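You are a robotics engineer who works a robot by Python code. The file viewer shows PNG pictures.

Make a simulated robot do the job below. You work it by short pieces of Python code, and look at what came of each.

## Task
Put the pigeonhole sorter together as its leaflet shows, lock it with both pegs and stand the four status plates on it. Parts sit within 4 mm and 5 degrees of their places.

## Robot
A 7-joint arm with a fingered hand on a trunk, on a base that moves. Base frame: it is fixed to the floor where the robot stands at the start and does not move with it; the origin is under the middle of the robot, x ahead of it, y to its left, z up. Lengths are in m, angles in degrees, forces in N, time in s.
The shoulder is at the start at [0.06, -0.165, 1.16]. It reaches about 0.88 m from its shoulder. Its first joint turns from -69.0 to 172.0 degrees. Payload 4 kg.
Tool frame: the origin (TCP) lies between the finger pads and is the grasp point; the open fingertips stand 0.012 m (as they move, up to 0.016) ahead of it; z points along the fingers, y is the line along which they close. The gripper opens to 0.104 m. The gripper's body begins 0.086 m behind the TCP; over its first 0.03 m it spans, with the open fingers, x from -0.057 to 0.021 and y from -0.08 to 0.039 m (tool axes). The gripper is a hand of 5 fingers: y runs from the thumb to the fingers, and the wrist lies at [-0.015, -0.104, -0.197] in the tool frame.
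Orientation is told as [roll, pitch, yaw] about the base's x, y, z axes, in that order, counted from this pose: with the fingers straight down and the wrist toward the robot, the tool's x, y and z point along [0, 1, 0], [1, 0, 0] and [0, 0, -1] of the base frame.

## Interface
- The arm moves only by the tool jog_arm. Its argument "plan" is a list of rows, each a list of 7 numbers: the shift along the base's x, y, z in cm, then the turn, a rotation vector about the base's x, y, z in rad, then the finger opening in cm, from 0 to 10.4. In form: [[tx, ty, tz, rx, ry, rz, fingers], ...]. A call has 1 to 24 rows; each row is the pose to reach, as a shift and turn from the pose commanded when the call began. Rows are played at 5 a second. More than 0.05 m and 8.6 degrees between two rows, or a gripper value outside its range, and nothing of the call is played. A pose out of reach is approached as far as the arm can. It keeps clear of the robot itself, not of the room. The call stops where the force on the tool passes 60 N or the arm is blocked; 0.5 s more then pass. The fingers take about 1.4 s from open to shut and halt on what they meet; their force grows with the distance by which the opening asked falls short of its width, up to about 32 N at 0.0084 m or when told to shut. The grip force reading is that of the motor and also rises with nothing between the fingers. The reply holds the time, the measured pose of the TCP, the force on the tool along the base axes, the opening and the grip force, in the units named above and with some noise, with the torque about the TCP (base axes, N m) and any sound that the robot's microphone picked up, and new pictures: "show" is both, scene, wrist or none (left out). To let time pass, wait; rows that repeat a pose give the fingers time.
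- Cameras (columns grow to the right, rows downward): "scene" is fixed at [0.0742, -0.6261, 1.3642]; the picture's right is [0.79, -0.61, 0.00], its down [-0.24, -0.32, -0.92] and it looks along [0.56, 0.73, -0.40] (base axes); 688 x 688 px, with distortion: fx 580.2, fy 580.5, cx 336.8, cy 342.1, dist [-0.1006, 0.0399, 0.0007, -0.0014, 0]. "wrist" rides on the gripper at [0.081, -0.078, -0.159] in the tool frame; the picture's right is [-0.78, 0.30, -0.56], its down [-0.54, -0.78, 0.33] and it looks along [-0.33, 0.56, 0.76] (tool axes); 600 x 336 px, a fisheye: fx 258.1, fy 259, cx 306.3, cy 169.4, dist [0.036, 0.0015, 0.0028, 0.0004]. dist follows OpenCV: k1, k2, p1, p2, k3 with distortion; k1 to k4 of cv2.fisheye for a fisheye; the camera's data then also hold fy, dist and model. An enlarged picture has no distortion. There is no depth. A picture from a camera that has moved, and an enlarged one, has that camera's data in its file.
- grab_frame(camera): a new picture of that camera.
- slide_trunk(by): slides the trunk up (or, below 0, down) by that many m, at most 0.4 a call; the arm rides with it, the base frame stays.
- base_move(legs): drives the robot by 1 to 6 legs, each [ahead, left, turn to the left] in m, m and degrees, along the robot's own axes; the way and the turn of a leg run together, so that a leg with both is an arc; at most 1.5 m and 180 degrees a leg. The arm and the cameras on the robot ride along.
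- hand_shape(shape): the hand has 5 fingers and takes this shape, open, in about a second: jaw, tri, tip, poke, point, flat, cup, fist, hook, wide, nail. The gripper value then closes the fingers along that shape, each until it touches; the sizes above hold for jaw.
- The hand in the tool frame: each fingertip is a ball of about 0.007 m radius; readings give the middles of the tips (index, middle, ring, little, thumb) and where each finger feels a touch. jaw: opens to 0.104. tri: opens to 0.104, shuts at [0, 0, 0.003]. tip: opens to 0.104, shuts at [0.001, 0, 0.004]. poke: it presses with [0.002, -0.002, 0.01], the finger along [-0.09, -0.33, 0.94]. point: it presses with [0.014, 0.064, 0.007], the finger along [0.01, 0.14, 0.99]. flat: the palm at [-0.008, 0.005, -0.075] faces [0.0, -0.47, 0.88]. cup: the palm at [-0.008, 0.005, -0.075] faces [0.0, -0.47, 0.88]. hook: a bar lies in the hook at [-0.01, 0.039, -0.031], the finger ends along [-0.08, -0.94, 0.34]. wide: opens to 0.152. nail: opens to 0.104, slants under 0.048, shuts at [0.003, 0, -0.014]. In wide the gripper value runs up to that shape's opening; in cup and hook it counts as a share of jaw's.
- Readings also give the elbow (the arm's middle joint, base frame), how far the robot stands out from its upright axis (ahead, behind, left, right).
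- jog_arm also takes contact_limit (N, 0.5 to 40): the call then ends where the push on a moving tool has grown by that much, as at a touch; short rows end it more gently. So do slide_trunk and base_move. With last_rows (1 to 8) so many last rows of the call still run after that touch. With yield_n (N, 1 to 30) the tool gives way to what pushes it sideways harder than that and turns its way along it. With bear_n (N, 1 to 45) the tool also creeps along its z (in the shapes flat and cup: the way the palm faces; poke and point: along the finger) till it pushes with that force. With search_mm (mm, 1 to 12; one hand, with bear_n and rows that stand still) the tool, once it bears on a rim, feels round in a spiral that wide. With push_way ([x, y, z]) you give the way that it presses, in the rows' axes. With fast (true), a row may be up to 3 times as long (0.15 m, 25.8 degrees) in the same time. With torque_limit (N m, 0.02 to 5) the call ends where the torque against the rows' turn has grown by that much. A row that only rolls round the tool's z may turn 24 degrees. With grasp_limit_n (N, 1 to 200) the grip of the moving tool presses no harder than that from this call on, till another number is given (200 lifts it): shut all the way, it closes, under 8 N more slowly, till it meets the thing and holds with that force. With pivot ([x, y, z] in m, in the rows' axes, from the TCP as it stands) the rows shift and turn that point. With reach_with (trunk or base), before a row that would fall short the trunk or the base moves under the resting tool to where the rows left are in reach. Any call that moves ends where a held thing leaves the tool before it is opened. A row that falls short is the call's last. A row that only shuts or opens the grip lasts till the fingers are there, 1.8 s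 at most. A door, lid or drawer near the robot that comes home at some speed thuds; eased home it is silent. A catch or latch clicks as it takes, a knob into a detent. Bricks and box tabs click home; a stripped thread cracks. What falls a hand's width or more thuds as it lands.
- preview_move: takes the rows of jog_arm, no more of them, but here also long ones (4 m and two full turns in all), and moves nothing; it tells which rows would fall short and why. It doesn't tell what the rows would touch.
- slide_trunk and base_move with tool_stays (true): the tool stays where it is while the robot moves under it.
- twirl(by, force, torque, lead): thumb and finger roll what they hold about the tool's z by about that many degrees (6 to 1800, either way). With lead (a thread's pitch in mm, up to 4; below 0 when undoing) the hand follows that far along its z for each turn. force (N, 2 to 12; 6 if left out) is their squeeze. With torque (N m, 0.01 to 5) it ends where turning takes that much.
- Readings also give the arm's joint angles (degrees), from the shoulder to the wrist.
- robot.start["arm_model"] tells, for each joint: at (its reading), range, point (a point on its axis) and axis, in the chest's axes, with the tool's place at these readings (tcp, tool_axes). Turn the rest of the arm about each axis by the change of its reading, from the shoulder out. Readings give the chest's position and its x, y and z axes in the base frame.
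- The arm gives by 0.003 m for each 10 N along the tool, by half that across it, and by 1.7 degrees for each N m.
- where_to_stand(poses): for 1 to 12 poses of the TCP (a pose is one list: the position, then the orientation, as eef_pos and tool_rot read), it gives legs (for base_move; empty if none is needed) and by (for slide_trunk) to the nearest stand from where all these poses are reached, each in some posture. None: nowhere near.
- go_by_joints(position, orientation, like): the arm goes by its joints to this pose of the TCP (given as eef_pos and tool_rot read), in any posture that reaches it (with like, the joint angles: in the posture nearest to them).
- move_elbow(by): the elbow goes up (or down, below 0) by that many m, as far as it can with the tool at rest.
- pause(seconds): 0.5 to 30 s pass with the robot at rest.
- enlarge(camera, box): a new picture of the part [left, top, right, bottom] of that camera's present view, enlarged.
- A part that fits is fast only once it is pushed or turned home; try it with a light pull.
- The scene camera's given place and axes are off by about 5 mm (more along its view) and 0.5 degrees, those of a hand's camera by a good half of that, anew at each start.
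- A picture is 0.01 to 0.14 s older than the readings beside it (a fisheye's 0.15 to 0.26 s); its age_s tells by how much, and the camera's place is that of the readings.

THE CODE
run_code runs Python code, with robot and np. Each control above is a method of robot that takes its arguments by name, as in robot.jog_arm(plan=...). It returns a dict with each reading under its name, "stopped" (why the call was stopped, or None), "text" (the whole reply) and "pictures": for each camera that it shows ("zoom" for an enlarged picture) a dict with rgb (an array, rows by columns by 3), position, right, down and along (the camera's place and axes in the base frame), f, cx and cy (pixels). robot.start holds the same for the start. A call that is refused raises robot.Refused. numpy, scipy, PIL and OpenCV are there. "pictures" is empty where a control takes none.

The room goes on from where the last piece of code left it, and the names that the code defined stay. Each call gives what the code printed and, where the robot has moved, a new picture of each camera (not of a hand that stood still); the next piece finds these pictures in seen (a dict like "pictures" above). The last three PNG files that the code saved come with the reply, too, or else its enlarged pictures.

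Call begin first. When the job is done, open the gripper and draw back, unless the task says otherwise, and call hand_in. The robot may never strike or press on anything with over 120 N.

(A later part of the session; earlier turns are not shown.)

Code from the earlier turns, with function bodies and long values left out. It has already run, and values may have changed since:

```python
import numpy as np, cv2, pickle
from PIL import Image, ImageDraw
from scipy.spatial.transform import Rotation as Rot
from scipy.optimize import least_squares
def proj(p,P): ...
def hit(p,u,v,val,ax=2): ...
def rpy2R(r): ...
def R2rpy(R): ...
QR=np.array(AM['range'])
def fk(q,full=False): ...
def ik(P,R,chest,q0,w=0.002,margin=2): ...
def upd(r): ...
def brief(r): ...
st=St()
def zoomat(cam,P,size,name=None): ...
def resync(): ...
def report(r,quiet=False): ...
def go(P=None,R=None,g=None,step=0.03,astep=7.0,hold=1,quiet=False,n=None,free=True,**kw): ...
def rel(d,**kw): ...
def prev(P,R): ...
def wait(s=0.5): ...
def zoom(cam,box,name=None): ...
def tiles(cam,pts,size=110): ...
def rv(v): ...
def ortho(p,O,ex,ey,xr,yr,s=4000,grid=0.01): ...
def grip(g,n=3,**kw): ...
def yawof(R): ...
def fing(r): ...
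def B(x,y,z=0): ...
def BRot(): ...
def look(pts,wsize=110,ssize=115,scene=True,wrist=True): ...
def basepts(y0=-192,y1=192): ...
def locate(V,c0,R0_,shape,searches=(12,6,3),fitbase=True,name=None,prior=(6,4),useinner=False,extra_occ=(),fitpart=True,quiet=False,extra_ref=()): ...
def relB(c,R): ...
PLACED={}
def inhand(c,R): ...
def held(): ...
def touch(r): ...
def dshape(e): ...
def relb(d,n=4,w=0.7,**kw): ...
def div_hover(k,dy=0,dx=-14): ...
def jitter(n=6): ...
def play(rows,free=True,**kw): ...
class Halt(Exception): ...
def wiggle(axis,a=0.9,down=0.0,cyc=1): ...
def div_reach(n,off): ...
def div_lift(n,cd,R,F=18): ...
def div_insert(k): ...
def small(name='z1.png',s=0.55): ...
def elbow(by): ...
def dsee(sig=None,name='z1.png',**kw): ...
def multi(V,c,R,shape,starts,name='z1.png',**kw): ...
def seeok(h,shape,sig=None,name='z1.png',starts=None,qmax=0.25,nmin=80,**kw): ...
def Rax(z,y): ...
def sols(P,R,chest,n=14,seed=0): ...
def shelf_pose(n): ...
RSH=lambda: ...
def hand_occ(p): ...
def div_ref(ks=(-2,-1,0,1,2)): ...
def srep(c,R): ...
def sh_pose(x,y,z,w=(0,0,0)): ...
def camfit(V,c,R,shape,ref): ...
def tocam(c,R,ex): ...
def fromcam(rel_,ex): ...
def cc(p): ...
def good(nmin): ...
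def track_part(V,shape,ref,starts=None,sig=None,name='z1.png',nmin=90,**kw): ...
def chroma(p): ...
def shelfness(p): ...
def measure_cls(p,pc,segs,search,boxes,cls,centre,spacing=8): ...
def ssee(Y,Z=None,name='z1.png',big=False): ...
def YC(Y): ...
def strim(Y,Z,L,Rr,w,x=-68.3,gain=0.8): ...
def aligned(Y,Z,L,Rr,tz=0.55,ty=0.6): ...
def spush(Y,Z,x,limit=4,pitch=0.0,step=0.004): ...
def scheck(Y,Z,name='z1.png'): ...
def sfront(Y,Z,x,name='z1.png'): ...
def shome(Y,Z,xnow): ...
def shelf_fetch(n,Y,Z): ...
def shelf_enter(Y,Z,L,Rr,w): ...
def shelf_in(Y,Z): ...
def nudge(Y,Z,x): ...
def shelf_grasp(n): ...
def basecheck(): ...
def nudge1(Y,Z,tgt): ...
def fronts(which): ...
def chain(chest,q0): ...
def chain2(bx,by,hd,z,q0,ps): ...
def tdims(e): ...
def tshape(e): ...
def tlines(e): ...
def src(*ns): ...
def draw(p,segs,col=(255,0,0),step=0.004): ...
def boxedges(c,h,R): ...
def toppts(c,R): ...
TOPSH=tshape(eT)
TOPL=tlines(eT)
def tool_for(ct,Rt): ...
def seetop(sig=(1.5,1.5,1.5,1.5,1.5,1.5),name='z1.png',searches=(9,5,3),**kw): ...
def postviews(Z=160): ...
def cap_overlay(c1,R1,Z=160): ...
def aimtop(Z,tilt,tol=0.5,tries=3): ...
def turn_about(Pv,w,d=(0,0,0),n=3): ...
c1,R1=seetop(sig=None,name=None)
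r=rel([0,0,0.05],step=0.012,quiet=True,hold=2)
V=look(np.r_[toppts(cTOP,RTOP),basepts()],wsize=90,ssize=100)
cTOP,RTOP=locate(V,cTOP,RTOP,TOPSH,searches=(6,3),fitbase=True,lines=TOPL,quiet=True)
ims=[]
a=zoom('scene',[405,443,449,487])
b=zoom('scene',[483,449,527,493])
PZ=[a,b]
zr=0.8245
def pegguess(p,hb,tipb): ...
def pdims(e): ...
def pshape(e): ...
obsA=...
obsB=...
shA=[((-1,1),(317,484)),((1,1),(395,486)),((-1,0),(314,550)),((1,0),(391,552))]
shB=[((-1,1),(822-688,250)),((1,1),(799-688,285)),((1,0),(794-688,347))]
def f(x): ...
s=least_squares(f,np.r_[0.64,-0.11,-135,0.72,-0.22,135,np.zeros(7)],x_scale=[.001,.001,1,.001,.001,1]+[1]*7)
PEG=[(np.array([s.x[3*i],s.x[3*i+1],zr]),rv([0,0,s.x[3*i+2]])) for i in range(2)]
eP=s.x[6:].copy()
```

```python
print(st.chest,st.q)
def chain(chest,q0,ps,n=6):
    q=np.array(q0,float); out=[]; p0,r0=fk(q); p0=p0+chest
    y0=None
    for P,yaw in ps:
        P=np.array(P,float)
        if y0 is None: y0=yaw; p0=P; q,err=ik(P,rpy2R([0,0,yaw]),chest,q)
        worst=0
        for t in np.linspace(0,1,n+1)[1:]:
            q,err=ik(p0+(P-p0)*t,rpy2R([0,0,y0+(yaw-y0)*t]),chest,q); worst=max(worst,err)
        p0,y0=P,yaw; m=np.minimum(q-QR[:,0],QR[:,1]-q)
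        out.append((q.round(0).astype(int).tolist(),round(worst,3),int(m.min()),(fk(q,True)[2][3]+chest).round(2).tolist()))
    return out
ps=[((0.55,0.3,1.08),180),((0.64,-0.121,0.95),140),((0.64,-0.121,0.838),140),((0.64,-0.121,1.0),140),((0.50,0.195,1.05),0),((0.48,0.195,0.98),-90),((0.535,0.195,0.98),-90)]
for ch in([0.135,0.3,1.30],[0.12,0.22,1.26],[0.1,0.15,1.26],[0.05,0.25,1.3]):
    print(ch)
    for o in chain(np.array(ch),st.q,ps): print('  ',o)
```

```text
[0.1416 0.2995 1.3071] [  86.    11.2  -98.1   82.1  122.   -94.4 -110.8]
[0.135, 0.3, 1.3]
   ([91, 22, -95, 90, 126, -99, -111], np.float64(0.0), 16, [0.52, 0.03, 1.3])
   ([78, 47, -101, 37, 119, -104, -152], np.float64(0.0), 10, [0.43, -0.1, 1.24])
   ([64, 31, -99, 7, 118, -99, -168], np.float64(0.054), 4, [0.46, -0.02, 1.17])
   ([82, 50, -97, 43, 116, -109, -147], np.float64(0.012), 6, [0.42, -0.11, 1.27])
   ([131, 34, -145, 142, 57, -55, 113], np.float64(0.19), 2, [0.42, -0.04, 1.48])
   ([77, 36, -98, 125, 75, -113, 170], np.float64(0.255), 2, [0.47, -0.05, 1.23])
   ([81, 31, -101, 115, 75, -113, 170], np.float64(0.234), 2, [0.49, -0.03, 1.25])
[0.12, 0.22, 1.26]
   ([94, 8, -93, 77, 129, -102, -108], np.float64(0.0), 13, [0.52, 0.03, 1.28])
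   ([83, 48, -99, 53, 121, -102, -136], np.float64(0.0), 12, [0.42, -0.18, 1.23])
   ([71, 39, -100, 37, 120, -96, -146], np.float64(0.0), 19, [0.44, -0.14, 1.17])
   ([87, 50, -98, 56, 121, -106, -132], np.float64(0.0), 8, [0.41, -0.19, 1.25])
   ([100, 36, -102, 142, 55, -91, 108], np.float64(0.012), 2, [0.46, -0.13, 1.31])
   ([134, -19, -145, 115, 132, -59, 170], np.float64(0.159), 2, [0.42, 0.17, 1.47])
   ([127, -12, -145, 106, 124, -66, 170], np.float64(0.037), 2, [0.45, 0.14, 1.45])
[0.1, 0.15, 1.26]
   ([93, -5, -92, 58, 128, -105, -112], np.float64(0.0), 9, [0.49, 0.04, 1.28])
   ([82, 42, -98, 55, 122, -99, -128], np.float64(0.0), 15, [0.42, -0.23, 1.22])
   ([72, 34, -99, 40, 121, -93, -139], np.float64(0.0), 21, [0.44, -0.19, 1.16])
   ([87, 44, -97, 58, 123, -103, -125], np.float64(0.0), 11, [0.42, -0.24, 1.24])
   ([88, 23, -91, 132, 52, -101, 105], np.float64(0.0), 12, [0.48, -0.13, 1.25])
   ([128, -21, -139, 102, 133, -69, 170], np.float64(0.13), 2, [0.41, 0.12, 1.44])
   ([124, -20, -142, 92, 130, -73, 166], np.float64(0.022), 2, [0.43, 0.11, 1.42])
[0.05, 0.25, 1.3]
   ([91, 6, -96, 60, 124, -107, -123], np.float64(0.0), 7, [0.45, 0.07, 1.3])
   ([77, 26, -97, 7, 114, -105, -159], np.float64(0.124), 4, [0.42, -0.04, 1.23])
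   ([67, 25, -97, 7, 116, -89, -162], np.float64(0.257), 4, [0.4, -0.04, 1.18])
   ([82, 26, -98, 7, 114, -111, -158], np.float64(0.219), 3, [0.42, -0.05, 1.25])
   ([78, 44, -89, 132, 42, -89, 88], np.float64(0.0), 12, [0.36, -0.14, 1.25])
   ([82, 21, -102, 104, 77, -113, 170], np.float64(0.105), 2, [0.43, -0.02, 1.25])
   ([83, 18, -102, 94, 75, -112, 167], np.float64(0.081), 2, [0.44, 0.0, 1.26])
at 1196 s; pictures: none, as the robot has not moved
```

```python
def best_ik(P,R,chest,seeds):
    res=[]
    for q0 in seeds:
        q,err=ik(np.array(P),R,chest,np.array(q0,float),margin=8)
        if err<0.003: res.append((int(np.minimum(q-QR[:,0],QR[:,1]-q).min()),q.round(0).astype(int).tolist(),(fk(q,True)[2][3]+chest).round(2).tolist()))
    return sorted(res,reverse=True)[:1]
seeds=[[80,40,-90,90,90,-90,140],[60,50,-80,100,60,-90,120],[90,30,-100,90,110,-90,150]]
for Pt in([0.51,0.195,0.98],):
  for dy in(0.1,0.2,0.3,0.4,0.5):
    for bx in(0.0,0.07,0.135):
        for z in(1.3,):
            ch=np.array([bx,Pt[1]+dy,z]); print(bx,dy,z,best_ik(Pt,rpy2R([0,0,-90]),ch,seeds),best_ik(Pt,rv([0,-20,0])@rpy2R([0,0,-90]),ch,seeds))
print([l for l in st.r['text'].split('\n') if 'stand' in l or 'base' in l])
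```

```text
0.0 0.1 1.3 [(8, [95, 19, -118, 93, 83, -99, 163], [0.38, 0.03, 1.32])] []
0.07 0.1 1.3 [] []
0.135 0.1 1.3 [] []
0.0 0.2 1.3 [(15, [96, 34, -120, 99, 76, -97, 156], [0.35, 0.05, 1.32])] []
0.07 0.2 1.3 [(8, [88, 42, -110, 114, 69, -107, 164], [0.39, 0.02, 1.28])] []
0.135 0.2 1.3 [] []
0.0 0.3 1.3 [(21, [98, 48, -122, 100, 68, -93, 146], [0.3, 0.09, 1.32])] [(13, [80, 58, -103, 113, 42, -97, 158], [0.25, 0.05, 1.26])]
0.07 0.3 1.3 [(16, [96, 56, -121, 115, 64, -98, 153], [0.33, 0.06, 1.31])] [(8, [78, 65, -105, 127, 39, -101, 164], [0.29, 0.03, 1.26])]
0.135 0.3 1.3 [(12, [94, 63, -120, 128, 61, -103, 158], [0.36, 0.03, 1.3])] []
0.0 0.4 1.3 [(25, [98, 59, -122, 96, 62, -88, 133], [0.25, 0.15, 1.31])] [(26, [78, 70, -100, 109, 39, -86, 146], [0.19, 0.12, 1.27])]
0.07 0.4 1.3 [(21, [95, 70, -118, 111, 56, -94, 136], [0.26, 0.12, 1.3])] [(22, [74, 80, -100, 122, 35, -88, 150], [0.21, 0.1, 1.27])]
0.135 0.4 1.3 [(17, [89, 80, -113, 123, 51, -98, 139], [0.27, 0.1, 1.29])] [(11, [80, 88, -111, 132, 31, -88, 154], [0.22, 0.09, 1.29])]
0.0 0.5 1.3 [(29, [84, 68, -103, 86, 54, -86, 116], [0.2, 0.22, 1.28])] [(39, [59, 78, -79, 99, 38, -76, 131], [0.14, 0.2, 1.26])]
0.07 0.5 1.3 [(28, [92, 79, -113, 101, 52, -86, 121], [0.21, 0.2, 1.29])] [(32, [83, 88, -108, 112, 36, -73, 138], [0.16, 0.19, 1.29])]
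0.135 0.5 1.3 [(27, [84, 89, -107, 113, 48, -88, 122], [0.22, 0.19, 1.29])] [(22, [78, 99, -107, 122, 32, -72, 139], [0.16, 0.19, 1.3])]
['stands out: [0.58, 0.24, 0.24, 0.28]']
at 1196 s; pictures: none, as the robot has not moved
```

```python
def base_to(x,y,z=None):
    out=None
    if z is not None and abs(z-st.chest[2])>0.01:
        r=upd(robot.slide_trunk(by=float(z-st.chest[2]))); report(r,True)
    bp=st.r.get('base pose') or st.r.get('base_pose')
    d=np.array([x,y])-st.chest[:2]
    if np.linalg.norm(d)>0.01:
        r=upd(robot.base_move(legs=[[float(d[0]),float(d[1]),0]])); report(r,True)
    r=wait(0.6); resync(); print('  chest',st.chest,'P',st.P,R2rpy(st.R).round(1),r['stopped']); return r
print(st.r.keys())
r=go([0.56,0.33,1.11],[0,0,170],quiet=True)
r=base_to(0.135,0.17,1.26)
r=upd(robot.hand_shape(shape='tip')); r=grip(0.028,n=6); fing(r)
cA,RA=PEG[0]; print(prev([cA[0],cA[1],0.98],RA@rpy2R([0,0,-90])))
```

```text
dict_keys(['stopped', 'text', 't', 'eef_pos', 'tool_rot', 'wrist_force', 'mean force', 'moment', 'grip_width', 'grip_force', 'shape', 'fingertips', 'joint angles', 'elbow', "joints allow a turn about the tool's z of", 'trunk travel left (down, up)', 'robot x, y, heading', 'stands out', 'chest position', 'chest axes', 'pictures'])
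  chest [0.137  0.1716 1.2634] P [0.5542 0.2039 1.0619] [  0.3  -0.4 170. ] None
  w 0.0279 gf 0.2 tips [[0.0001, 0.0212, 0.005], [-0.0082, -0.0042, -0.0476], [-0.0247, -0.0066, -0.0548], [-0.0357, -0.0079, -0.0618], [0.0006, -0.0215, 0.0025]] [] meanF [-0.1, 0.07, -0.03] M [0.02, 0.0, -0.04]
every row is in reach
at 1204 s; pictures: scene, wrist
```

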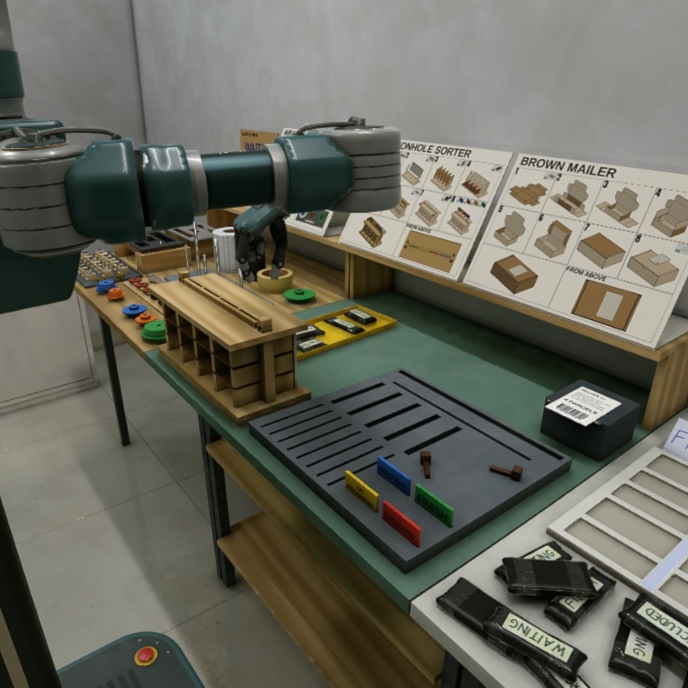

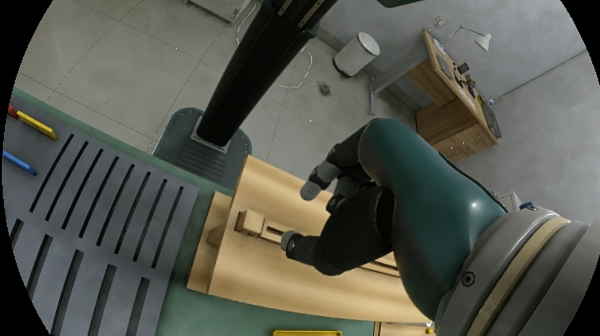

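```python
Rg=RA@rpy2R([0,0,-90])
r=go([0.60,0.02,1.05],[0,0,155],quiet=True,hold=0)
r=go([cA[0],cA[1],0.95],Rg,quiet=True,hold=0)
r=go([cA[0],cA[1],0.878],Rg,step=0.02,hold=3)
def pegpts(c,R): return np.array([[x,y,z] for x in(-0.008,0.02,0.043) for y in(-0.008,0.008) for z in(0,0.018)])@R.T+c
def peglook(c,R,extra=None,ws=90,ss=56):
    pts=pegpts(c,R) if extra is None else np.r_[pegpts(c,R),extra]
    return [tiles('wrist',pts,ws),tiles('scene',pts,ss)]
locate.r=0.0006
V=peglook(cA,RA); print([len(v['tiles']) for v in V])
eP0=eP.copy()
c1,R1=locate(V,cA,RA,lambda e:pshape(eP0+e),searches=(25,12,6,3),fitbase=False,npar=7,name='z1.png')
print(locate.q,c1,np.degrees(Rot.from_matrix(R1).as_euler('xyz')),pdims(eP0+locate.x[-7:]))
```

```text
t 1209.2 P [0.6414, -0.1214, 0.8776] rpy [-0.1, 0.1, 139.8] F [0.4, 0.0, -0.4] M [0.02, 0.02, 0.03] w 0.0279 gf 0.1 q [70.4, 46.3, -91.5, 57.9, 115.3, -93.2, -131.4]   
[1, 1]
  fit [('wrist', 61, 0.14, 0, 0), ('scene', 66, 0.73, 0, 0)] sd [1.01 1.11 1.4  0.45 0.6  0.19] cams [-0.09  0.05  0.13  0.    0.   -0.01  0.   -0.06 -0.   -0.   -0.    0.    0.01 -0.02  0.14  0.18 -0.66 -0.9   1.67]
(0.26, 127, 84) [ 0.639  -0.1229  0.8261] [   1.6523   -0.6854 -129.8107] [ 6.6721  7.8246 17.6991 34.2053  3.1812 -1.0801  9.4218]
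at 1209 s; pictures: scene, wrist, z1.png
```

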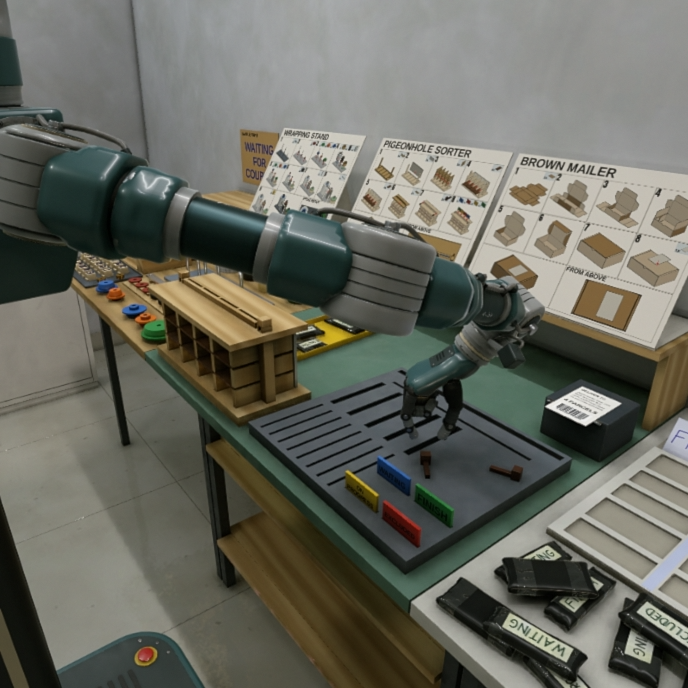

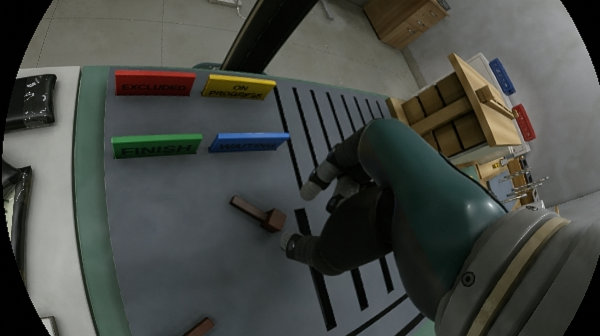

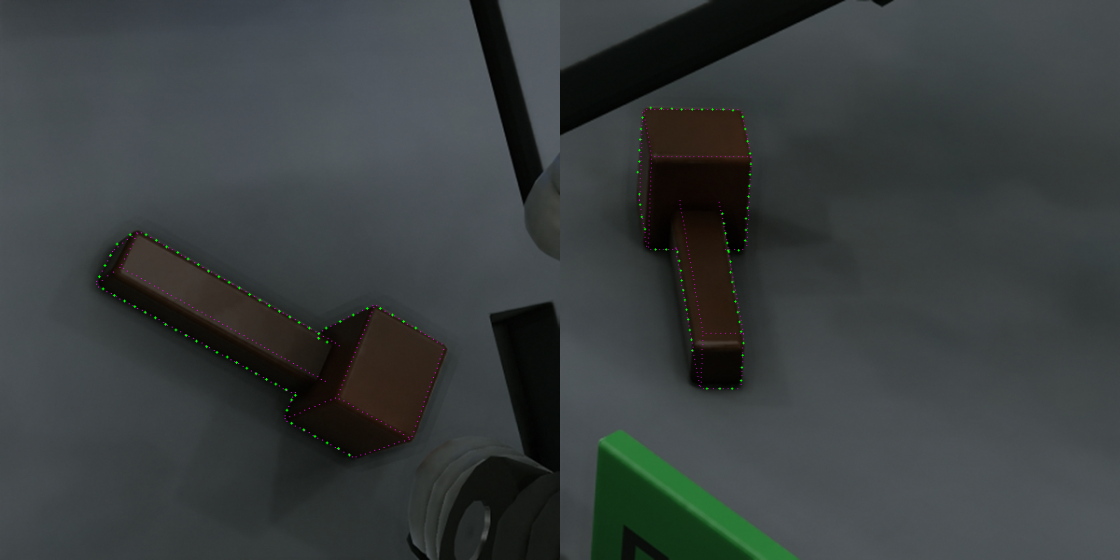

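```python
def pshape2(e):
    hx,hy,H,L,w=(np.array([7,8,18,34,4])+np.array(e))/1000
    return [((0,0,H/2),(hx,hy,H/2)),((hx+L/2-0.001,0,w),(L/2+0.001,w,w))]
c1,R1=locate(V,np.array([0.6395,-0.1225,0.825]),RA,pshape2,searches=(15,8,4,3),fitbase=False,npar=5,name='z1.png',prior=(3,[0.2,0.2,3]))
print(locate.q,c1,np.degrees(Rot.from_matrix(R1).as_euler('xyz')),np.array([7,8,18,34,4])+locate.x[-5:]); eP2=locate.x[-5:].copy()
```

```text
fit [('wrist', 61, 0.18, 0, 0), ('scene', 73, 0.28, 0, 0)] sd [0.93 1.   1.17 0.18 0.18 0.12] cams [-0.1   0.1   0.07 -0.02  0.01  0.04 -0.   -0.05  0.   -0.   -0.   -0.   -0.31 -0.1   0.08  0.56 -0.3 ]
(0.22, 134, 112) [ 0.6389 -0.1224  0.8255] [   0.0503   -0.0056 -129.8082] [ 6.6924  7.9041 18.0807 34.5574  3.6968]
at 1209 s; pictures: z1.png
```

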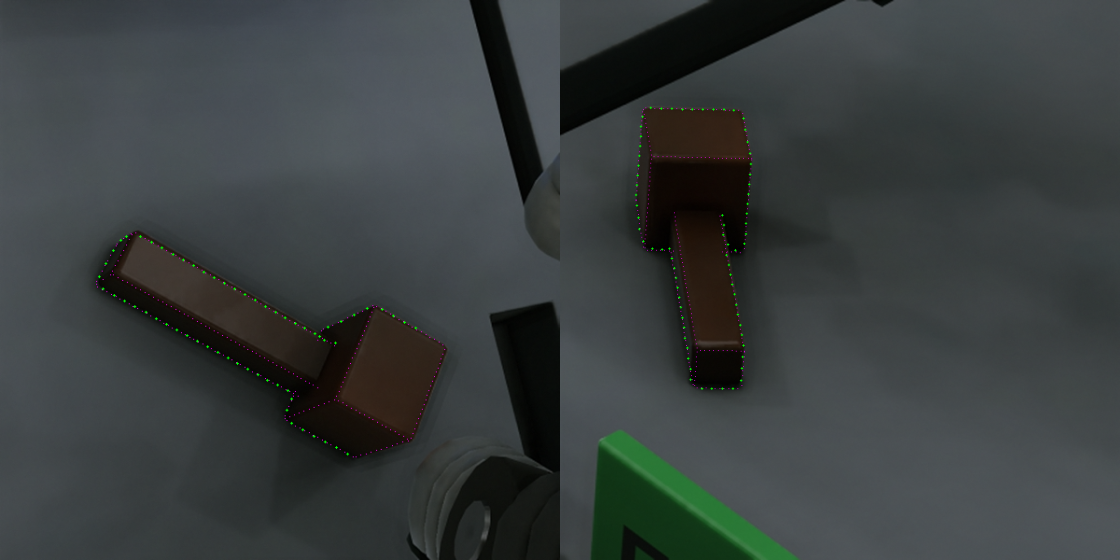

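```python
locate.r=0.0009
PSH=[((0,0,0.0091),(0.0069,0.008,0.0091)),((0.0069+0.01665,0,0.0042),(0.01765,0.00395,0.00395))]
cP,RP=locate(V,c1,R1,PSH,searches=(6,3),fitbase=False,prior=(3,[0.2,0.4,3])); print(locate.q,cP,np.degrees(Rot.from_matrix(RP).as_euler('xyz')))
RP=rv([0,0,yawof(RP)])
Rg=RP@rpy2R([0,0,-90]); Pg=np.array([cP[0],cP[1],0.8390])
r=go(Pg+[0,0,0.015],Rg,step=0.01,quiet=True,hold=2)
r=go(Pg,Rg,step=0.004,contact_limit=3,hold=2); r=wait(0.5); fing(r); print(touch(r))
a=zoomat('scene',st.C,56); b=zoomat('wrist',st.C+st.CR@[0.01,0,0.005],100)
Image.fromarray(np.hstack([cv2.resize(a['rgb'],(600,600)),b['rgb']])).save('z1.png')
```

```text
fit [('wrist', 60, 0.24, 0, 0), ('scene', 75, 0.58, 0, 0)] sd [0.85 0.85 0.89 0.17 0.27 0.12] cams [-0.07 -0.12  0.    0.02  0.02 -0.05  0.04 -0.03  0.05  0.    0.    0.  ]
(0.39, 135, 92) [ 0.6388 -0.1224  0.8253] [   0.1977    0.284  -130.307 ]
t 1211.7 P [0.6379, -0.1223, 0.84] rpy [-0.1, 0.1, 139.8] F [0.7, -0.3, 0.4] M [0.01, 0.0, 0.01] w 0.0279 gf 0.1 q [67.4, 43.6, -93.2, 53.1, 115.7, -90.1, -135.2]   
  w 0.0279 gf 0.0 tips [[0.0001, 0.0212, 0.005], [-0.0082, -0.0042, -0.0476], [-0.0247, -0.0066, -0.0548], [-0.0357, -0.0079, -0.0618], [0.0006, -0.0215, 0.0025]] [] meanF [0.01, -0.12, 0.02] M [-0.04, -0.02, 0.04]
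[]
at 1212 s; pictures: scene, wrist, z1.png
```

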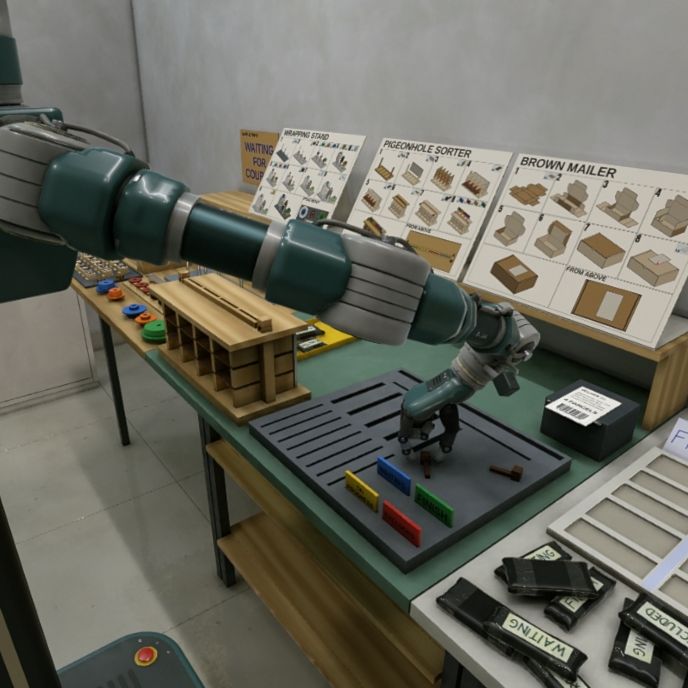

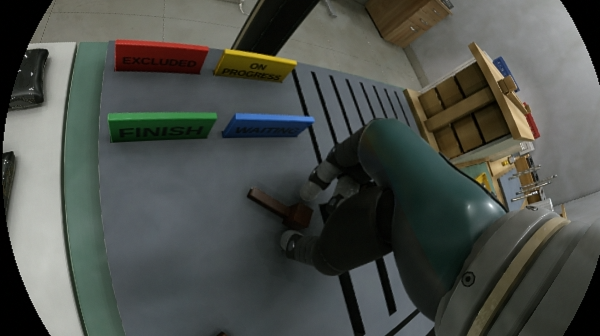

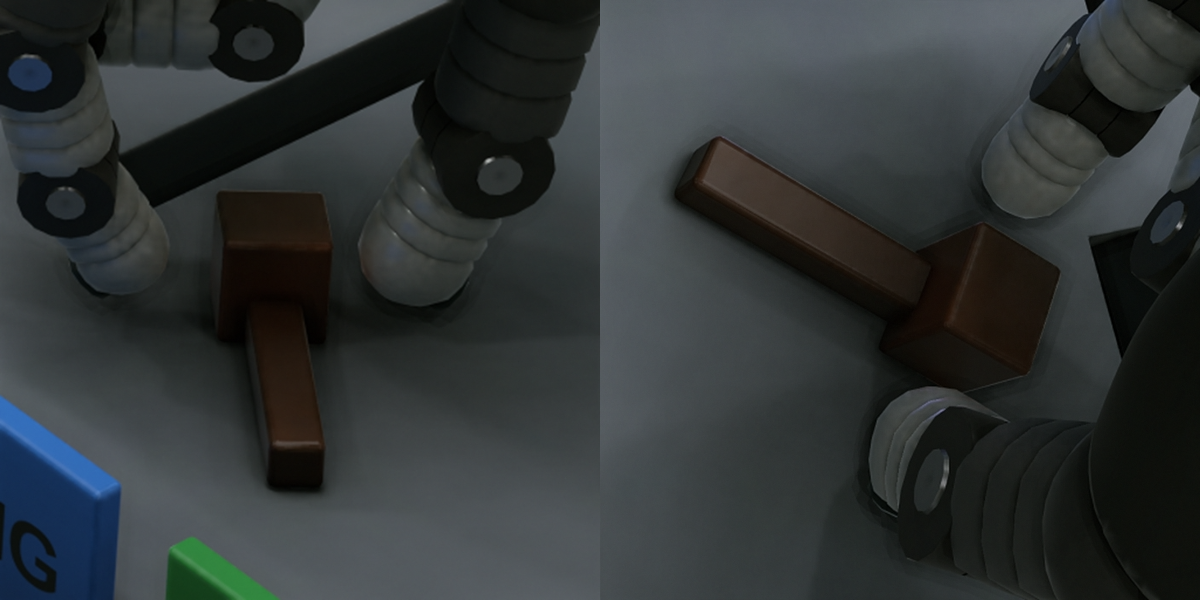

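```python
grip(0.021,n=2); r=grip(0.0,n=5,grasp_limit_n=7); r=wait(0.7); fing(r); print(touch(r))
inhand(cP,RP)
r=rel([0,0,0.006],step=0.002,quiet=True,free=False); r=wait(0.7); fing(r); print(touch(r))
RPT=rpy2R([0,0,-90])
def seepeg(sig=(1.5,1.5,1.5,4,6,6),extra=None,name='z1.png',fitbase=False,**kw):
    c0,R0_=held(); V=peglook(c0,R0_,extra); seepeg.V=V
    best=None
    for w in ([(0,0,0)] if sig is None else [(0,0,0),(0,0,5),(0,0,-5),(0,6,0),(0,-6,0),(0,0,11),(0,0,-11)]):
        D=R0_@rv(w)@R0_.T; pv=c0+R0_@[0,0,0.010]
        c1,R1=locate(V,pv+D@(c0-pv),D@R0_,PSH,searches=(25,14,7,4),fitbase=fitbase,quiet=True,prior=(2,5),**kw)
        if best is None or locate.q[2]>best[0][2]: best=(locate.q,c1,R1)
    c1,R1=locate(V,best[1],best[2],PSH,searches=(5,3),fitbase=fitbase,quiet=True,name=name,prior=(2,5),**kw)
    print('  q',locate.q,'in tool',(st.CR.T@(c1-st.C)*1000).round(1),np.degrees(Rot.from_matrix(RPT@st.CR.T@R1).as_rotvec()).round(1))
    return c1,R1
c1,R1=seepeg()
```

```text
w 0.0154 gf 6.7 tips [[0.0004, 0.0136, 0.0035], [-0.0086, -0.0025, -0.0585], [-0.0247, -0.0038, -0.065], [-0.0364, -0.0048, -0.0703], [0.0002, -0.0144, 0.0024]] [] meanF [0.03, 0.08, 0.27] M [0.03, 0.02, 0.01]
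['touch: [[0.0011, 0.0079, 0.003], -, -, -, [0.0016, -0.0085, 0.0015]]']
  w 0.0154 gf 6.7 tips [[0.0004, 0.0136, 0.0035], [-0.0086, -0.0025, -0.0585], [-0.0247, -0.0038, -0.065], [-0.0364, -0.0048, -0.0703], [0.0002, -0.0144, 0.0024]] [] meanF [0.12, 0.08, -0.19] M [-0.05, 0.0, 0.04]
['touch: [[0.0014, 0.008, 0.0035], -, -, -, [0.0002, -0.0075, 0.0023]]']
  q (0.75, 77, 31) in tool [-1.2 -1.5 12.9] [ 3.9  3.1 -0.4]
at 1218 s; pictures: scene, wrist, z1.png
```

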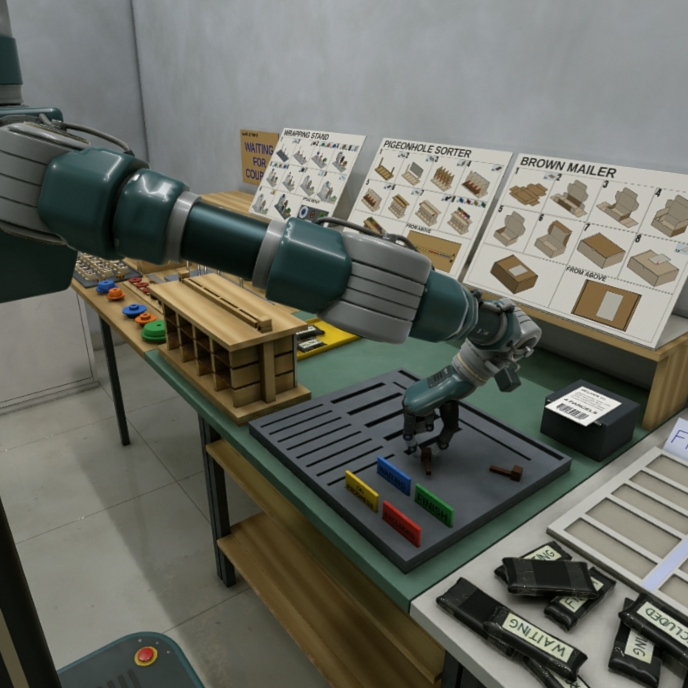

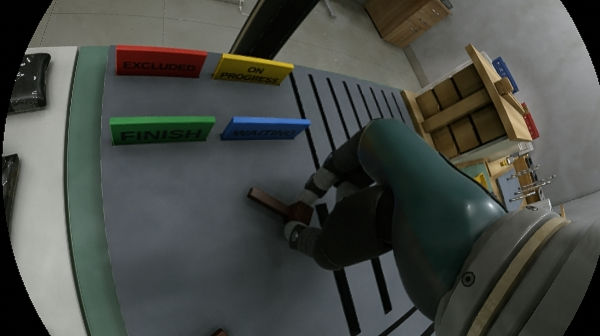

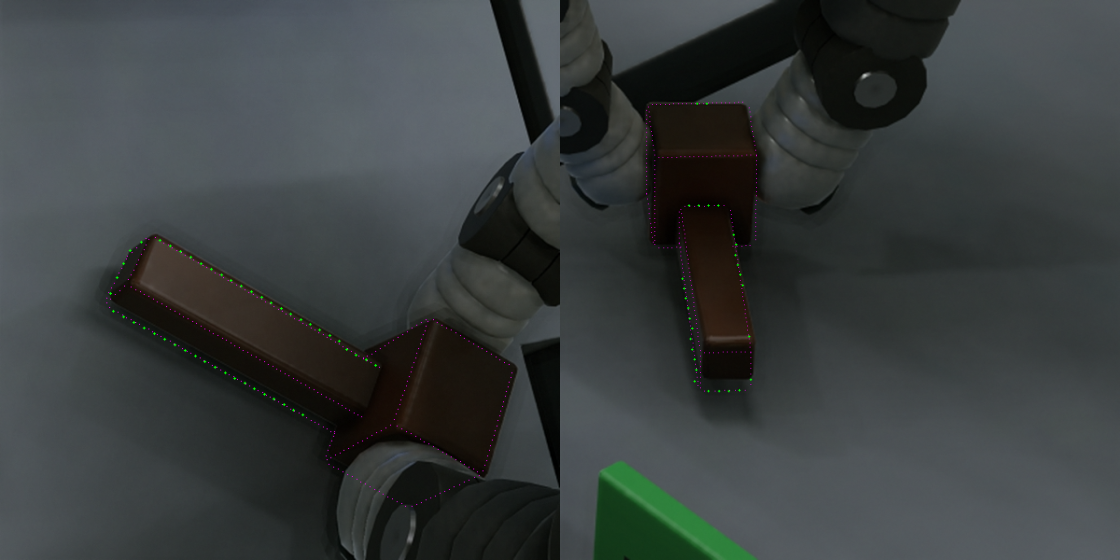

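```python
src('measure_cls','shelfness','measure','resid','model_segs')
p=seepeg.V[0]['tiles'][0]['rgb'].astype(float); q=seepeg.V[1]['tiles'][0]['rgb'].astype(float)
for I,pts in((p,[(250,320),(200,360),(490,420),(400,410),(200,450),(500,330)]),(q,[(180,330),(170,220),(170,160),(200,445),(200,475),(300,200)])):
    print([I[v-2:v+3,u-2:u+3].mean((0,1)).round().tolist() for u,v in pts])
```

```text
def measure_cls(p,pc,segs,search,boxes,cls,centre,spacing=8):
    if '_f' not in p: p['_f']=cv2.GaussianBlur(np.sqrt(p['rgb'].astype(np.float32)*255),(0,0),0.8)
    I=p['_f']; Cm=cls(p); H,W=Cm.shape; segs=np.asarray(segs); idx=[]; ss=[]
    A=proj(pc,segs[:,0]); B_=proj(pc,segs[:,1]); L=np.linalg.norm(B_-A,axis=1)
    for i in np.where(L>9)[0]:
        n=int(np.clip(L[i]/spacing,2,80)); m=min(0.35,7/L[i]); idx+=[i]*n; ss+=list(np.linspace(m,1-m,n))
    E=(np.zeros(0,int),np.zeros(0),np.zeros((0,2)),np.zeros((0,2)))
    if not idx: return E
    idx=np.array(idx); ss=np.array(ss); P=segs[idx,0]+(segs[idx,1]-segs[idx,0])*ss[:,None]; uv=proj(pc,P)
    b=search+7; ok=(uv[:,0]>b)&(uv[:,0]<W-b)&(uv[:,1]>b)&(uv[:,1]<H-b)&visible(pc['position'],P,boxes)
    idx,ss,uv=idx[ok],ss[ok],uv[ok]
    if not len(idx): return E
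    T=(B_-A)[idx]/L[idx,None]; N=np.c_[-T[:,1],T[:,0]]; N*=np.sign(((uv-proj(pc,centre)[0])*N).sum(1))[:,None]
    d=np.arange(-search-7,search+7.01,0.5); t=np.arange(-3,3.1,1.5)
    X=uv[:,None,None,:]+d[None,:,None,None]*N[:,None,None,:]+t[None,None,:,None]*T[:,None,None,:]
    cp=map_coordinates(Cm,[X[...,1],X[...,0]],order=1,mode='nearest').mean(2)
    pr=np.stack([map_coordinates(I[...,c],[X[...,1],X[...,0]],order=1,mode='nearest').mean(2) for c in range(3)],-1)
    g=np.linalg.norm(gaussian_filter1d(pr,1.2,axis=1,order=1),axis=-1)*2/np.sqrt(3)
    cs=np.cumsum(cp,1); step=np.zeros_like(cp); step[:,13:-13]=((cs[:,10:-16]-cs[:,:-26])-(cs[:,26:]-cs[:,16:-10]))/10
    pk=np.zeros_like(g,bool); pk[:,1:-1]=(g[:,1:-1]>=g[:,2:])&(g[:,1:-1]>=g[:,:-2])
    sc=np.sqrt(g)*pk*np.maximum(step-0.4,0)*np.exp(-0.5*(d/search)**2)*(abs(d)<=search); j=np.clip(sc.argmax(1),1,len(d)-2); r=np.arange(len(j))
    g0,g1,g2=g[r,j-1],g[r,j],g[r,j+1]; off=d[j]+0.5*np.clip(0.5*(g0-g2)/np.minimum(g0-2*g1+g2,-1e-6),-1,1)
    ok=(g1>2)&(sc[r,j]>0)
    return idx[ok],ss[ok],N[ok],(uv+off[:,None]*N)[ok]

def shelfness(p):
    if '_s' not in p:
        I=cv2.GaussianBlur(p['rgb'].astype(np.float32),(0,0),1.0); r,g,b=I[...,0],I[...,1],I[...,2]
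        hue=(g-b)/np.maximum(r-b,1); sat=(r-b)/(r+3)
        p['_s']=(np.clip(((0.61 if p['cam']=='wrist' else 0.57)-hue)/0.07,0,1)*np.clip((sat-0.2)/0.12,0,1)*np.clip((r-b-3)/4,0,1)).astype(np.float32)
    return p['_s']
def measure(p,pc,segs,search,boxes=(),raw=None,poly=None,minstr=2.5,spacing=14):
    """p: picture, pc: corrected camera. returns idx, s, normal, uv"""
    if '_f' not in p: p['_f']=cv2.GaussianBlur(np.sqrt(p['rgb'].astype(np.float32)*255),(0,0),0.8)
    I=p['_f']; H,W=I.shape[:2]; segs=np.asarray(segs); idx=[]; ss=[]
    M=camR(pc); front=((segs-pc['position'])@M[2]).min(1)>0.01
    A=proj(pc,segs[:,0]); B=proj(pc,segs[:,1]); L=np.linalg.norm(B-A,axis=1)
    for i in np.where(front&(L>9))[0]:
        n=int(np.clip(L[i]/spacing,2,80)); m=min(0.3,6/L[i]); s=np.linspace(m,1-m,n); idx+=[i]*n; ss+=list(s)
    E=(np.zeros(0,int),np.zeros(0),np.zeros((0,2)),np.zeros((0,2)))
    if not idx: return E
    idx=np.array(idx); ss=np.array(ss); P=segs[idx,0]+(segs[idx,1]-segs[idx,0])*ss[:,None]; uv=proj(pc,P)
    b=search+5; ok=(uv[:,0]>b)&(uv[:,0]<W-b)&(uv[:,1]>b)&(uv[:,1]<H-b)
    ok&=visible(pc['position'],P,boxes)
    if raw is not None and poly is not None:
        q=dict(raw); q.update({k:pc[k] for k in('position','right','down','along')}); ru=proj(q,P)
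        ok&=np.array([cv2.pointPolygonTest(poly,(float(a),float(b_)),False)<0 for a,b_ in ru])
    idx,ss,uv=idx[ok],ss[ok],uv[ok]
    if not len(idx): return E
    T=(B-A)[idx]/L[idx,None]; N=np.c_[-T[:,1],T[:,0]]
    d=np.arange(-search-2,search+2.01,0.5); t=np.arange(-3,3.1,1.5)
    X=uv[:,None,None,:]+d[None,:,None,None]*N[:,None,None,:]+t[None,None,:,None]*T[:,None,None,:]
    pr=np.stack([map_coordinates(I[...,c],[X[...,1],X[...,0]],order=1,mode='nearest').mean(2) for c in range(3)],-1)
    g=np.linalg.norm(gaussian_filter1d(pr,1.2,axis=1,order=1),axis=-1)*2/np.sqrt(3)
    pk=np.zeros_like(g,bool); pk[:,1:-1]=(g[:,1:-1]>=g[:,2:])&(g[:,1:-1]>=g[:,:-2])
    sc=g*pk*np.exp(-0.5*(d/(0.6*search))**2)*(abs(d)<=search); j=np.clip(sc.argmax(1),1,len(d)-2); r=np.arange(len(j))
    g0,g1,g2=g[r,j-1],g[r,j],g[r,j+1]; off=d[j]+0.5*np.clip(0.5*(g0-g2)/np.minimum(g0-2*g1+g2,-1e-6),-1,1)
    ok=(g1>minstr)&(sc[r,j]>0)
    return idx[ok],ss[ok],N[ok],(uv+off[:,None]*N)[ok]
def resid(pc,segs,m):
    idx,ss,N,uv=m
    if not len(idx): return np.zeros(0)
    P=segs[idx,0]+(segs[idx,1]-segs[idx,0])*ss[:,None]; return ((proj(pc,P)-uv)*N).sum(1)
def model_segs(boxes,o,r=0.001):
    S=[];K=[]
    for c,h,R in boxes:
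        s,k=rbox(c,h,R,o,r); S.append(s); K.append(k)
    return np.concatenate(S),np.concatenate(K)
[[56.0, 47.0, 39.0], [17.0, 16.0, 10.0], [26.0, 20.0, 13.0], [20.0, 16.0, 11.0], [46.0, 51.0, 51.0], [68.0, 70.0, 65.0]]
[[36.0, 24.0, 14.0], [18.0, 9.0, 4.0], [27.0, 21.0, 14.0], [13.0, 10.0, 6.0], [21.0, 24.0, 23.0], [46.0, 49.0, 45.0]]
at 1218 s; pictures: none, as the robot has not moved
```

```python
def pegness(p):
    if '_p' not in p:
        I=cv2.GaussianBlur(p['rgb'].astype(np.float32),(0,0),1.2); r,g,b=I[...,0],I[...,1],I[...,2]
        hue=(g-b)/np.maximum(r-b,1); sat=(r-b)/(r+3)
        lim=pegness.lim[p['cam']]
        p['_p']=(np.clip((lim-hue)/0.07,0,1)*np.clip((sat-0.10)/0.10,0,1)*np.clip((r-b-1.5)/3,0,1)).astype(np.float32)
    return p['_p']
pegness.lim={'wrist':1.0,'scene':1.0}
def seepeg(ws=((0,0,0),(0,0,5),(0,0,-5),(0,6,0),(0,-6,0)),extra=None,name='z1.png',fitbase=False,V=None,cls=pegness,c0R0=None,**kw):
    c0,R0_=c0R0 or held(); V=V or peglook(c0,R0_,extra); seepeg.V=V
    best=None
    for w in ws:
        D=R0_@rv(w)@R0_.T; pv=c0+R0_@[0,0,0.010]
        c1,R1=locate(V,pv+D@(c0-pv),D@R0_,PSH,searches=(25,14,7,4),fitbase=fitbase,quiet=True,prior=(2,5),cls=cls,**kw)
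        if best is None or locate.q[2]>best[0][2]: best=(locate.q,c1,R1)
    c1,R1=locate(V,best[1],best[2],PSH,searches=(5,3),fitbase=fitbase,quiet=True,name=name,prior=(2,5),cls=cls,**kw)
    print('  q',locate.q,'in tool',(st.CR.T@(c1-st.C)*1000).round(1),np.degrees(Rot.from_matrix(RPT@st.CR.T@R1).as_rotvec()).round(1))
    return c1,R1
c1,R1=seepeg(V=seepeg.V)
Image.fromarray((np.hstack([cv2.resize(pegness(v['tiles'][0]),(400,400)) for v in seepeg.V])*255).astype(np.uint8)).save('z2.png')
```

```text
Traceback (most recent call last):
  File "code144", line 19, in <module>
    c1,R1=seepeg(V=seepeg.V)
                   ^^^^^^^^
AttributeError: 'function' object has no attribute 'V'
at 1218 s; pictures: none, as the robot has not moved
```

```python
c1,R1=seepeg()
Image.fromarray((np.hstack([cv2.resize(pegness(v['tiles'][0]),(400,400)) for v in seepeg.V])*255).astype(np.uint8)).save('z2.png')
```

```text
q (0.34, 173, 119) in tool [-1.4 -0.6 13.1] [0.8 0.2 1.4]
at 1218 s; pictures: z1.png, z2.png
```

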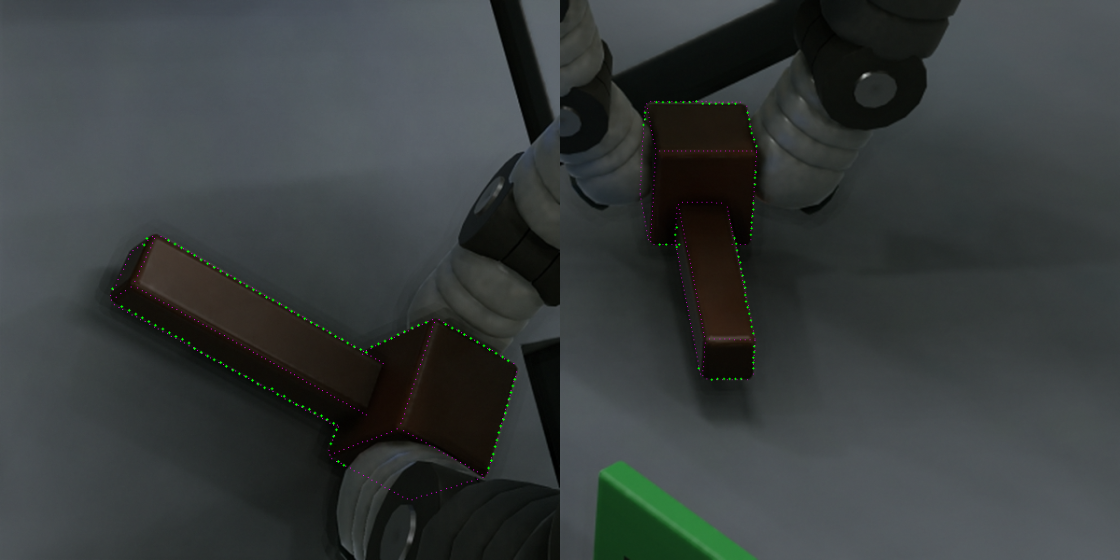

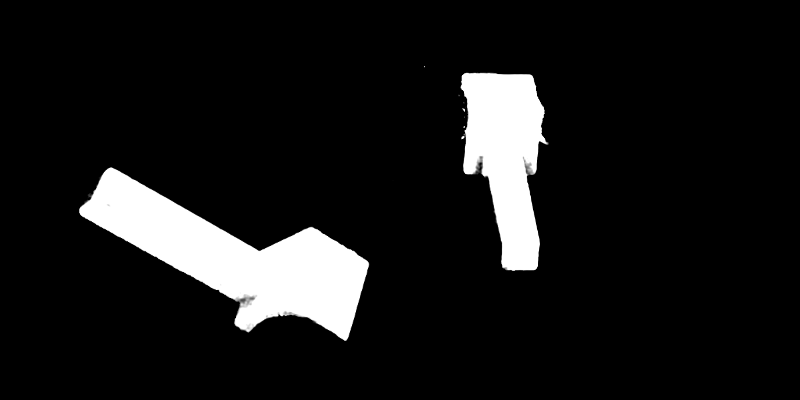

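```python
inhand(c1,R1); hcA,hRA=st.hc.copy(),st.hR.copy()
r=rel([0,0,0.06],step=0.015,quiet=True,hold=0)
print(prev([0.60,-0.08,1.02],[0,0,80])); r=go([0.60,-0.08,1.02],[0,0,80],quiet=True,hold=0)
print(prev([0.58,-0.10,1.06],[0,0,0])); r=go([0.58,-0.10,1.06],[0,0,0],hold=2); fing(r); print(touch(r),r['elbow'],r['stands out'])
```

```text
every row is in reach
every row is in reach
t 1224.4 P [0.5795, -0.0996, 1.0615] rpy [0.1, 0.0, 0.1] F [0.0, 0.2, 0.1] M [0.0, -0.02, 0.0] w 0.0155 gf 6.7 q [81.5, 86.3, -84.7, 132.2, 58.2, -63.7, 53.7]   
  w 0.0155 gf 6.7 tips [[0.0007, 0.012, 0.0034], [-0.0086, -0.0025, -0.0585], [-0.0247, -0.0038, -0.065], [-0.0364, -0.0048, -0.0703], [0.0002, -0.0144, 0.0024]] [] meanF [-0.51, -0.44, 0.39] M [0.0, -0.02, 0.0]
['touch: [[0.0011, 0.0082, 0.0027], -, -, -, [0.0014, -0.0081, 0.0015]]'] [0.2401, -0.3273, 1.2713] [0.488, 0.24, 0.24, 0.576]
at 1224 s; pictures: scene, wrist
```

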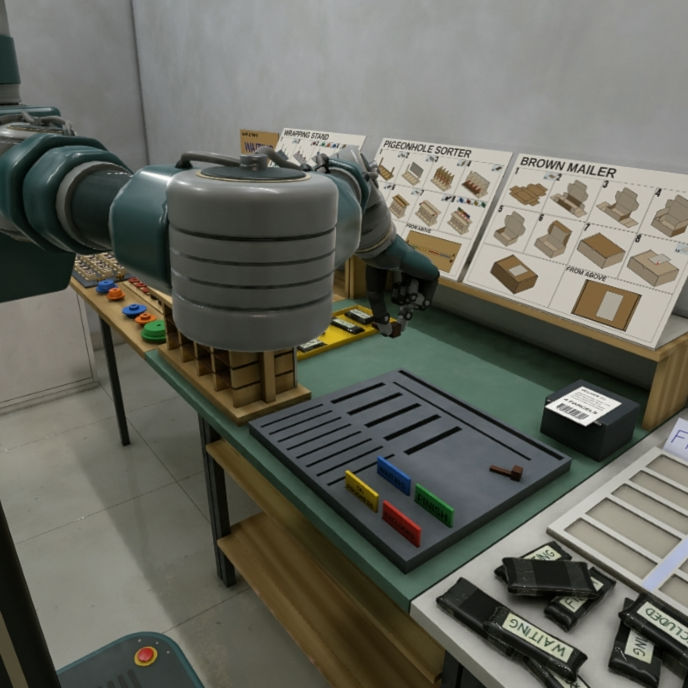

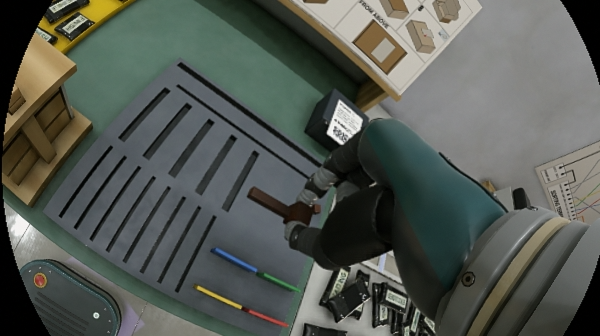

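```python
r=wait(0.5); brief(r); fing(r); print(touch(r), r['robot x, y, heading'])
assert r['grip_width']>0.012
r=base_to(0.06,0.60,1.30); fing(r); print(touch(r), r['robot x, y, heading'], r['joint angles'])
RIN=BRot()@RPT
print(prev(B(-75,-172.4,215),RIN))
```

```text
t 1224.9 P [0.5794, -0.0997, 1.0616] rpy [0.1, 0.0, 0.2] F [-0.1, 0.5, 0.9] M [0.02, 0.0, -0.01] w 0.0155 gf 7.3 q [81.6, 86.3, -84.7, 132.2, 58.3, -63.7, 53.6]   
  w 0.0155 gf 7.3 tips [[0.0007, 0.012, 0.0034], [-0.0086, -0.0025, -0.0585], [-0.0247, -0.0038, -0.065], [-0.0364, -0.0048, -0.0703], [0.0002, -0.0144, 0.0024]] [] meanF [-0.01, -0.03, 0.43] M [0.02, 0.0, -0.01]
['touch: [[0.0004, 0.0075, 0.003], -, -, -, [0.0015, -0.0086, 0.0021]]'] [0.1318, 0.1693, 0.4]
  chest [0.0558 0.6066 1.2984] P [0.4997 0.3369 1.0855] [ 0.  -0.1  0. ] None
  w 0.0155 gf 6.7 tips [[0.0007, 0.012, 0.0034], [-0.0086, -0.0025, -0.0585], [-0.0247, -0.0038, -0.065], [-0.0364, -0.0048, -0.0703], [0.0002, -0.0144, 0.0024]] [] meanF [-0.14, -0.04, 0.02] M [0.03, -0.01, -0.01]
['touch: [[0.0008, 0.0081, 0.0028], -, -, -, [0.001, -0.0082, 0.0021]]'] [0.0566, 0.6112, 0.2] [84.1, 86.5, -87.1, 132.3, 58.5, -63.6, 53.6]
every row is in reach
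at 1230 s; pictures: scene, wrist
```

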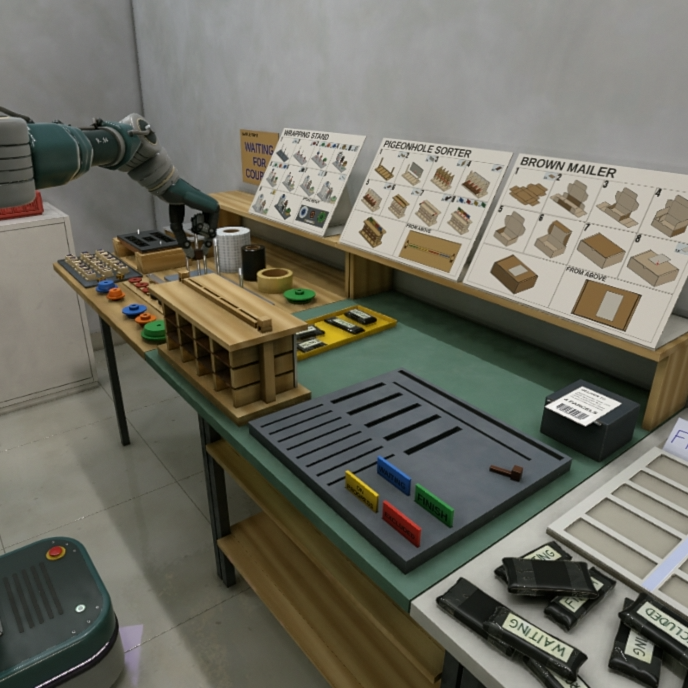

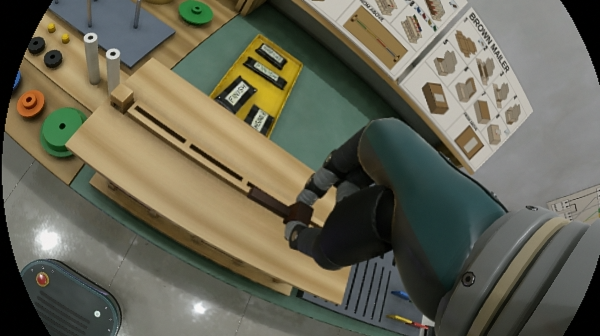

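```python
r=go(B(-68,-172.4,215),RIN,quiet=True,hold=1,astep=6)
Pn,Rn=tool_for(B(-66,-172.4,148),BRot())
r=go(Pn,Rn,step=0.012,hold=3); r=wait(0.5); fing(r); print(r['elbow'])
a=zoomat('scene',B(-35,-172.4,150),70); b=zoomat('wrist',B(-35,-172.4,148),130)
Image.fromarray(np.hstack([cv2.resize(a['rgb'],(700,700)),cv2.resize(b['rgb'],(700,700))])).save('z1.png')
```

```text
t 1235.4 P [0.4882, 0.1957, 0.9862] rpy [0.3, -1.0, -91.9] F [-1.0, -0.2, 1.0] M [-0.03, 0.0, 0.01] w 0.0155 gf 6.6 q [69.9, 73.9, -88.1, 111.8, 49.6, -101.6, 132.1]   
  w 0.0155 gf 7.1 tips [[0.0007, 0.012, 0.0034], [-0.0086, -0.0025, -0.0585], [-0.0247, -0.0038, -0.065], [-0.0364, -0.0048, -0.0703], [0.0002, -0.0144, 0.0024]] [] meanF [-0.13, -0.17, -0.15] M [-0.01, -0.03, -0.02]
[0.2237, 0.1253, 1.2641]
at 1236 s; pictures: scene, wrist, z1.png
```

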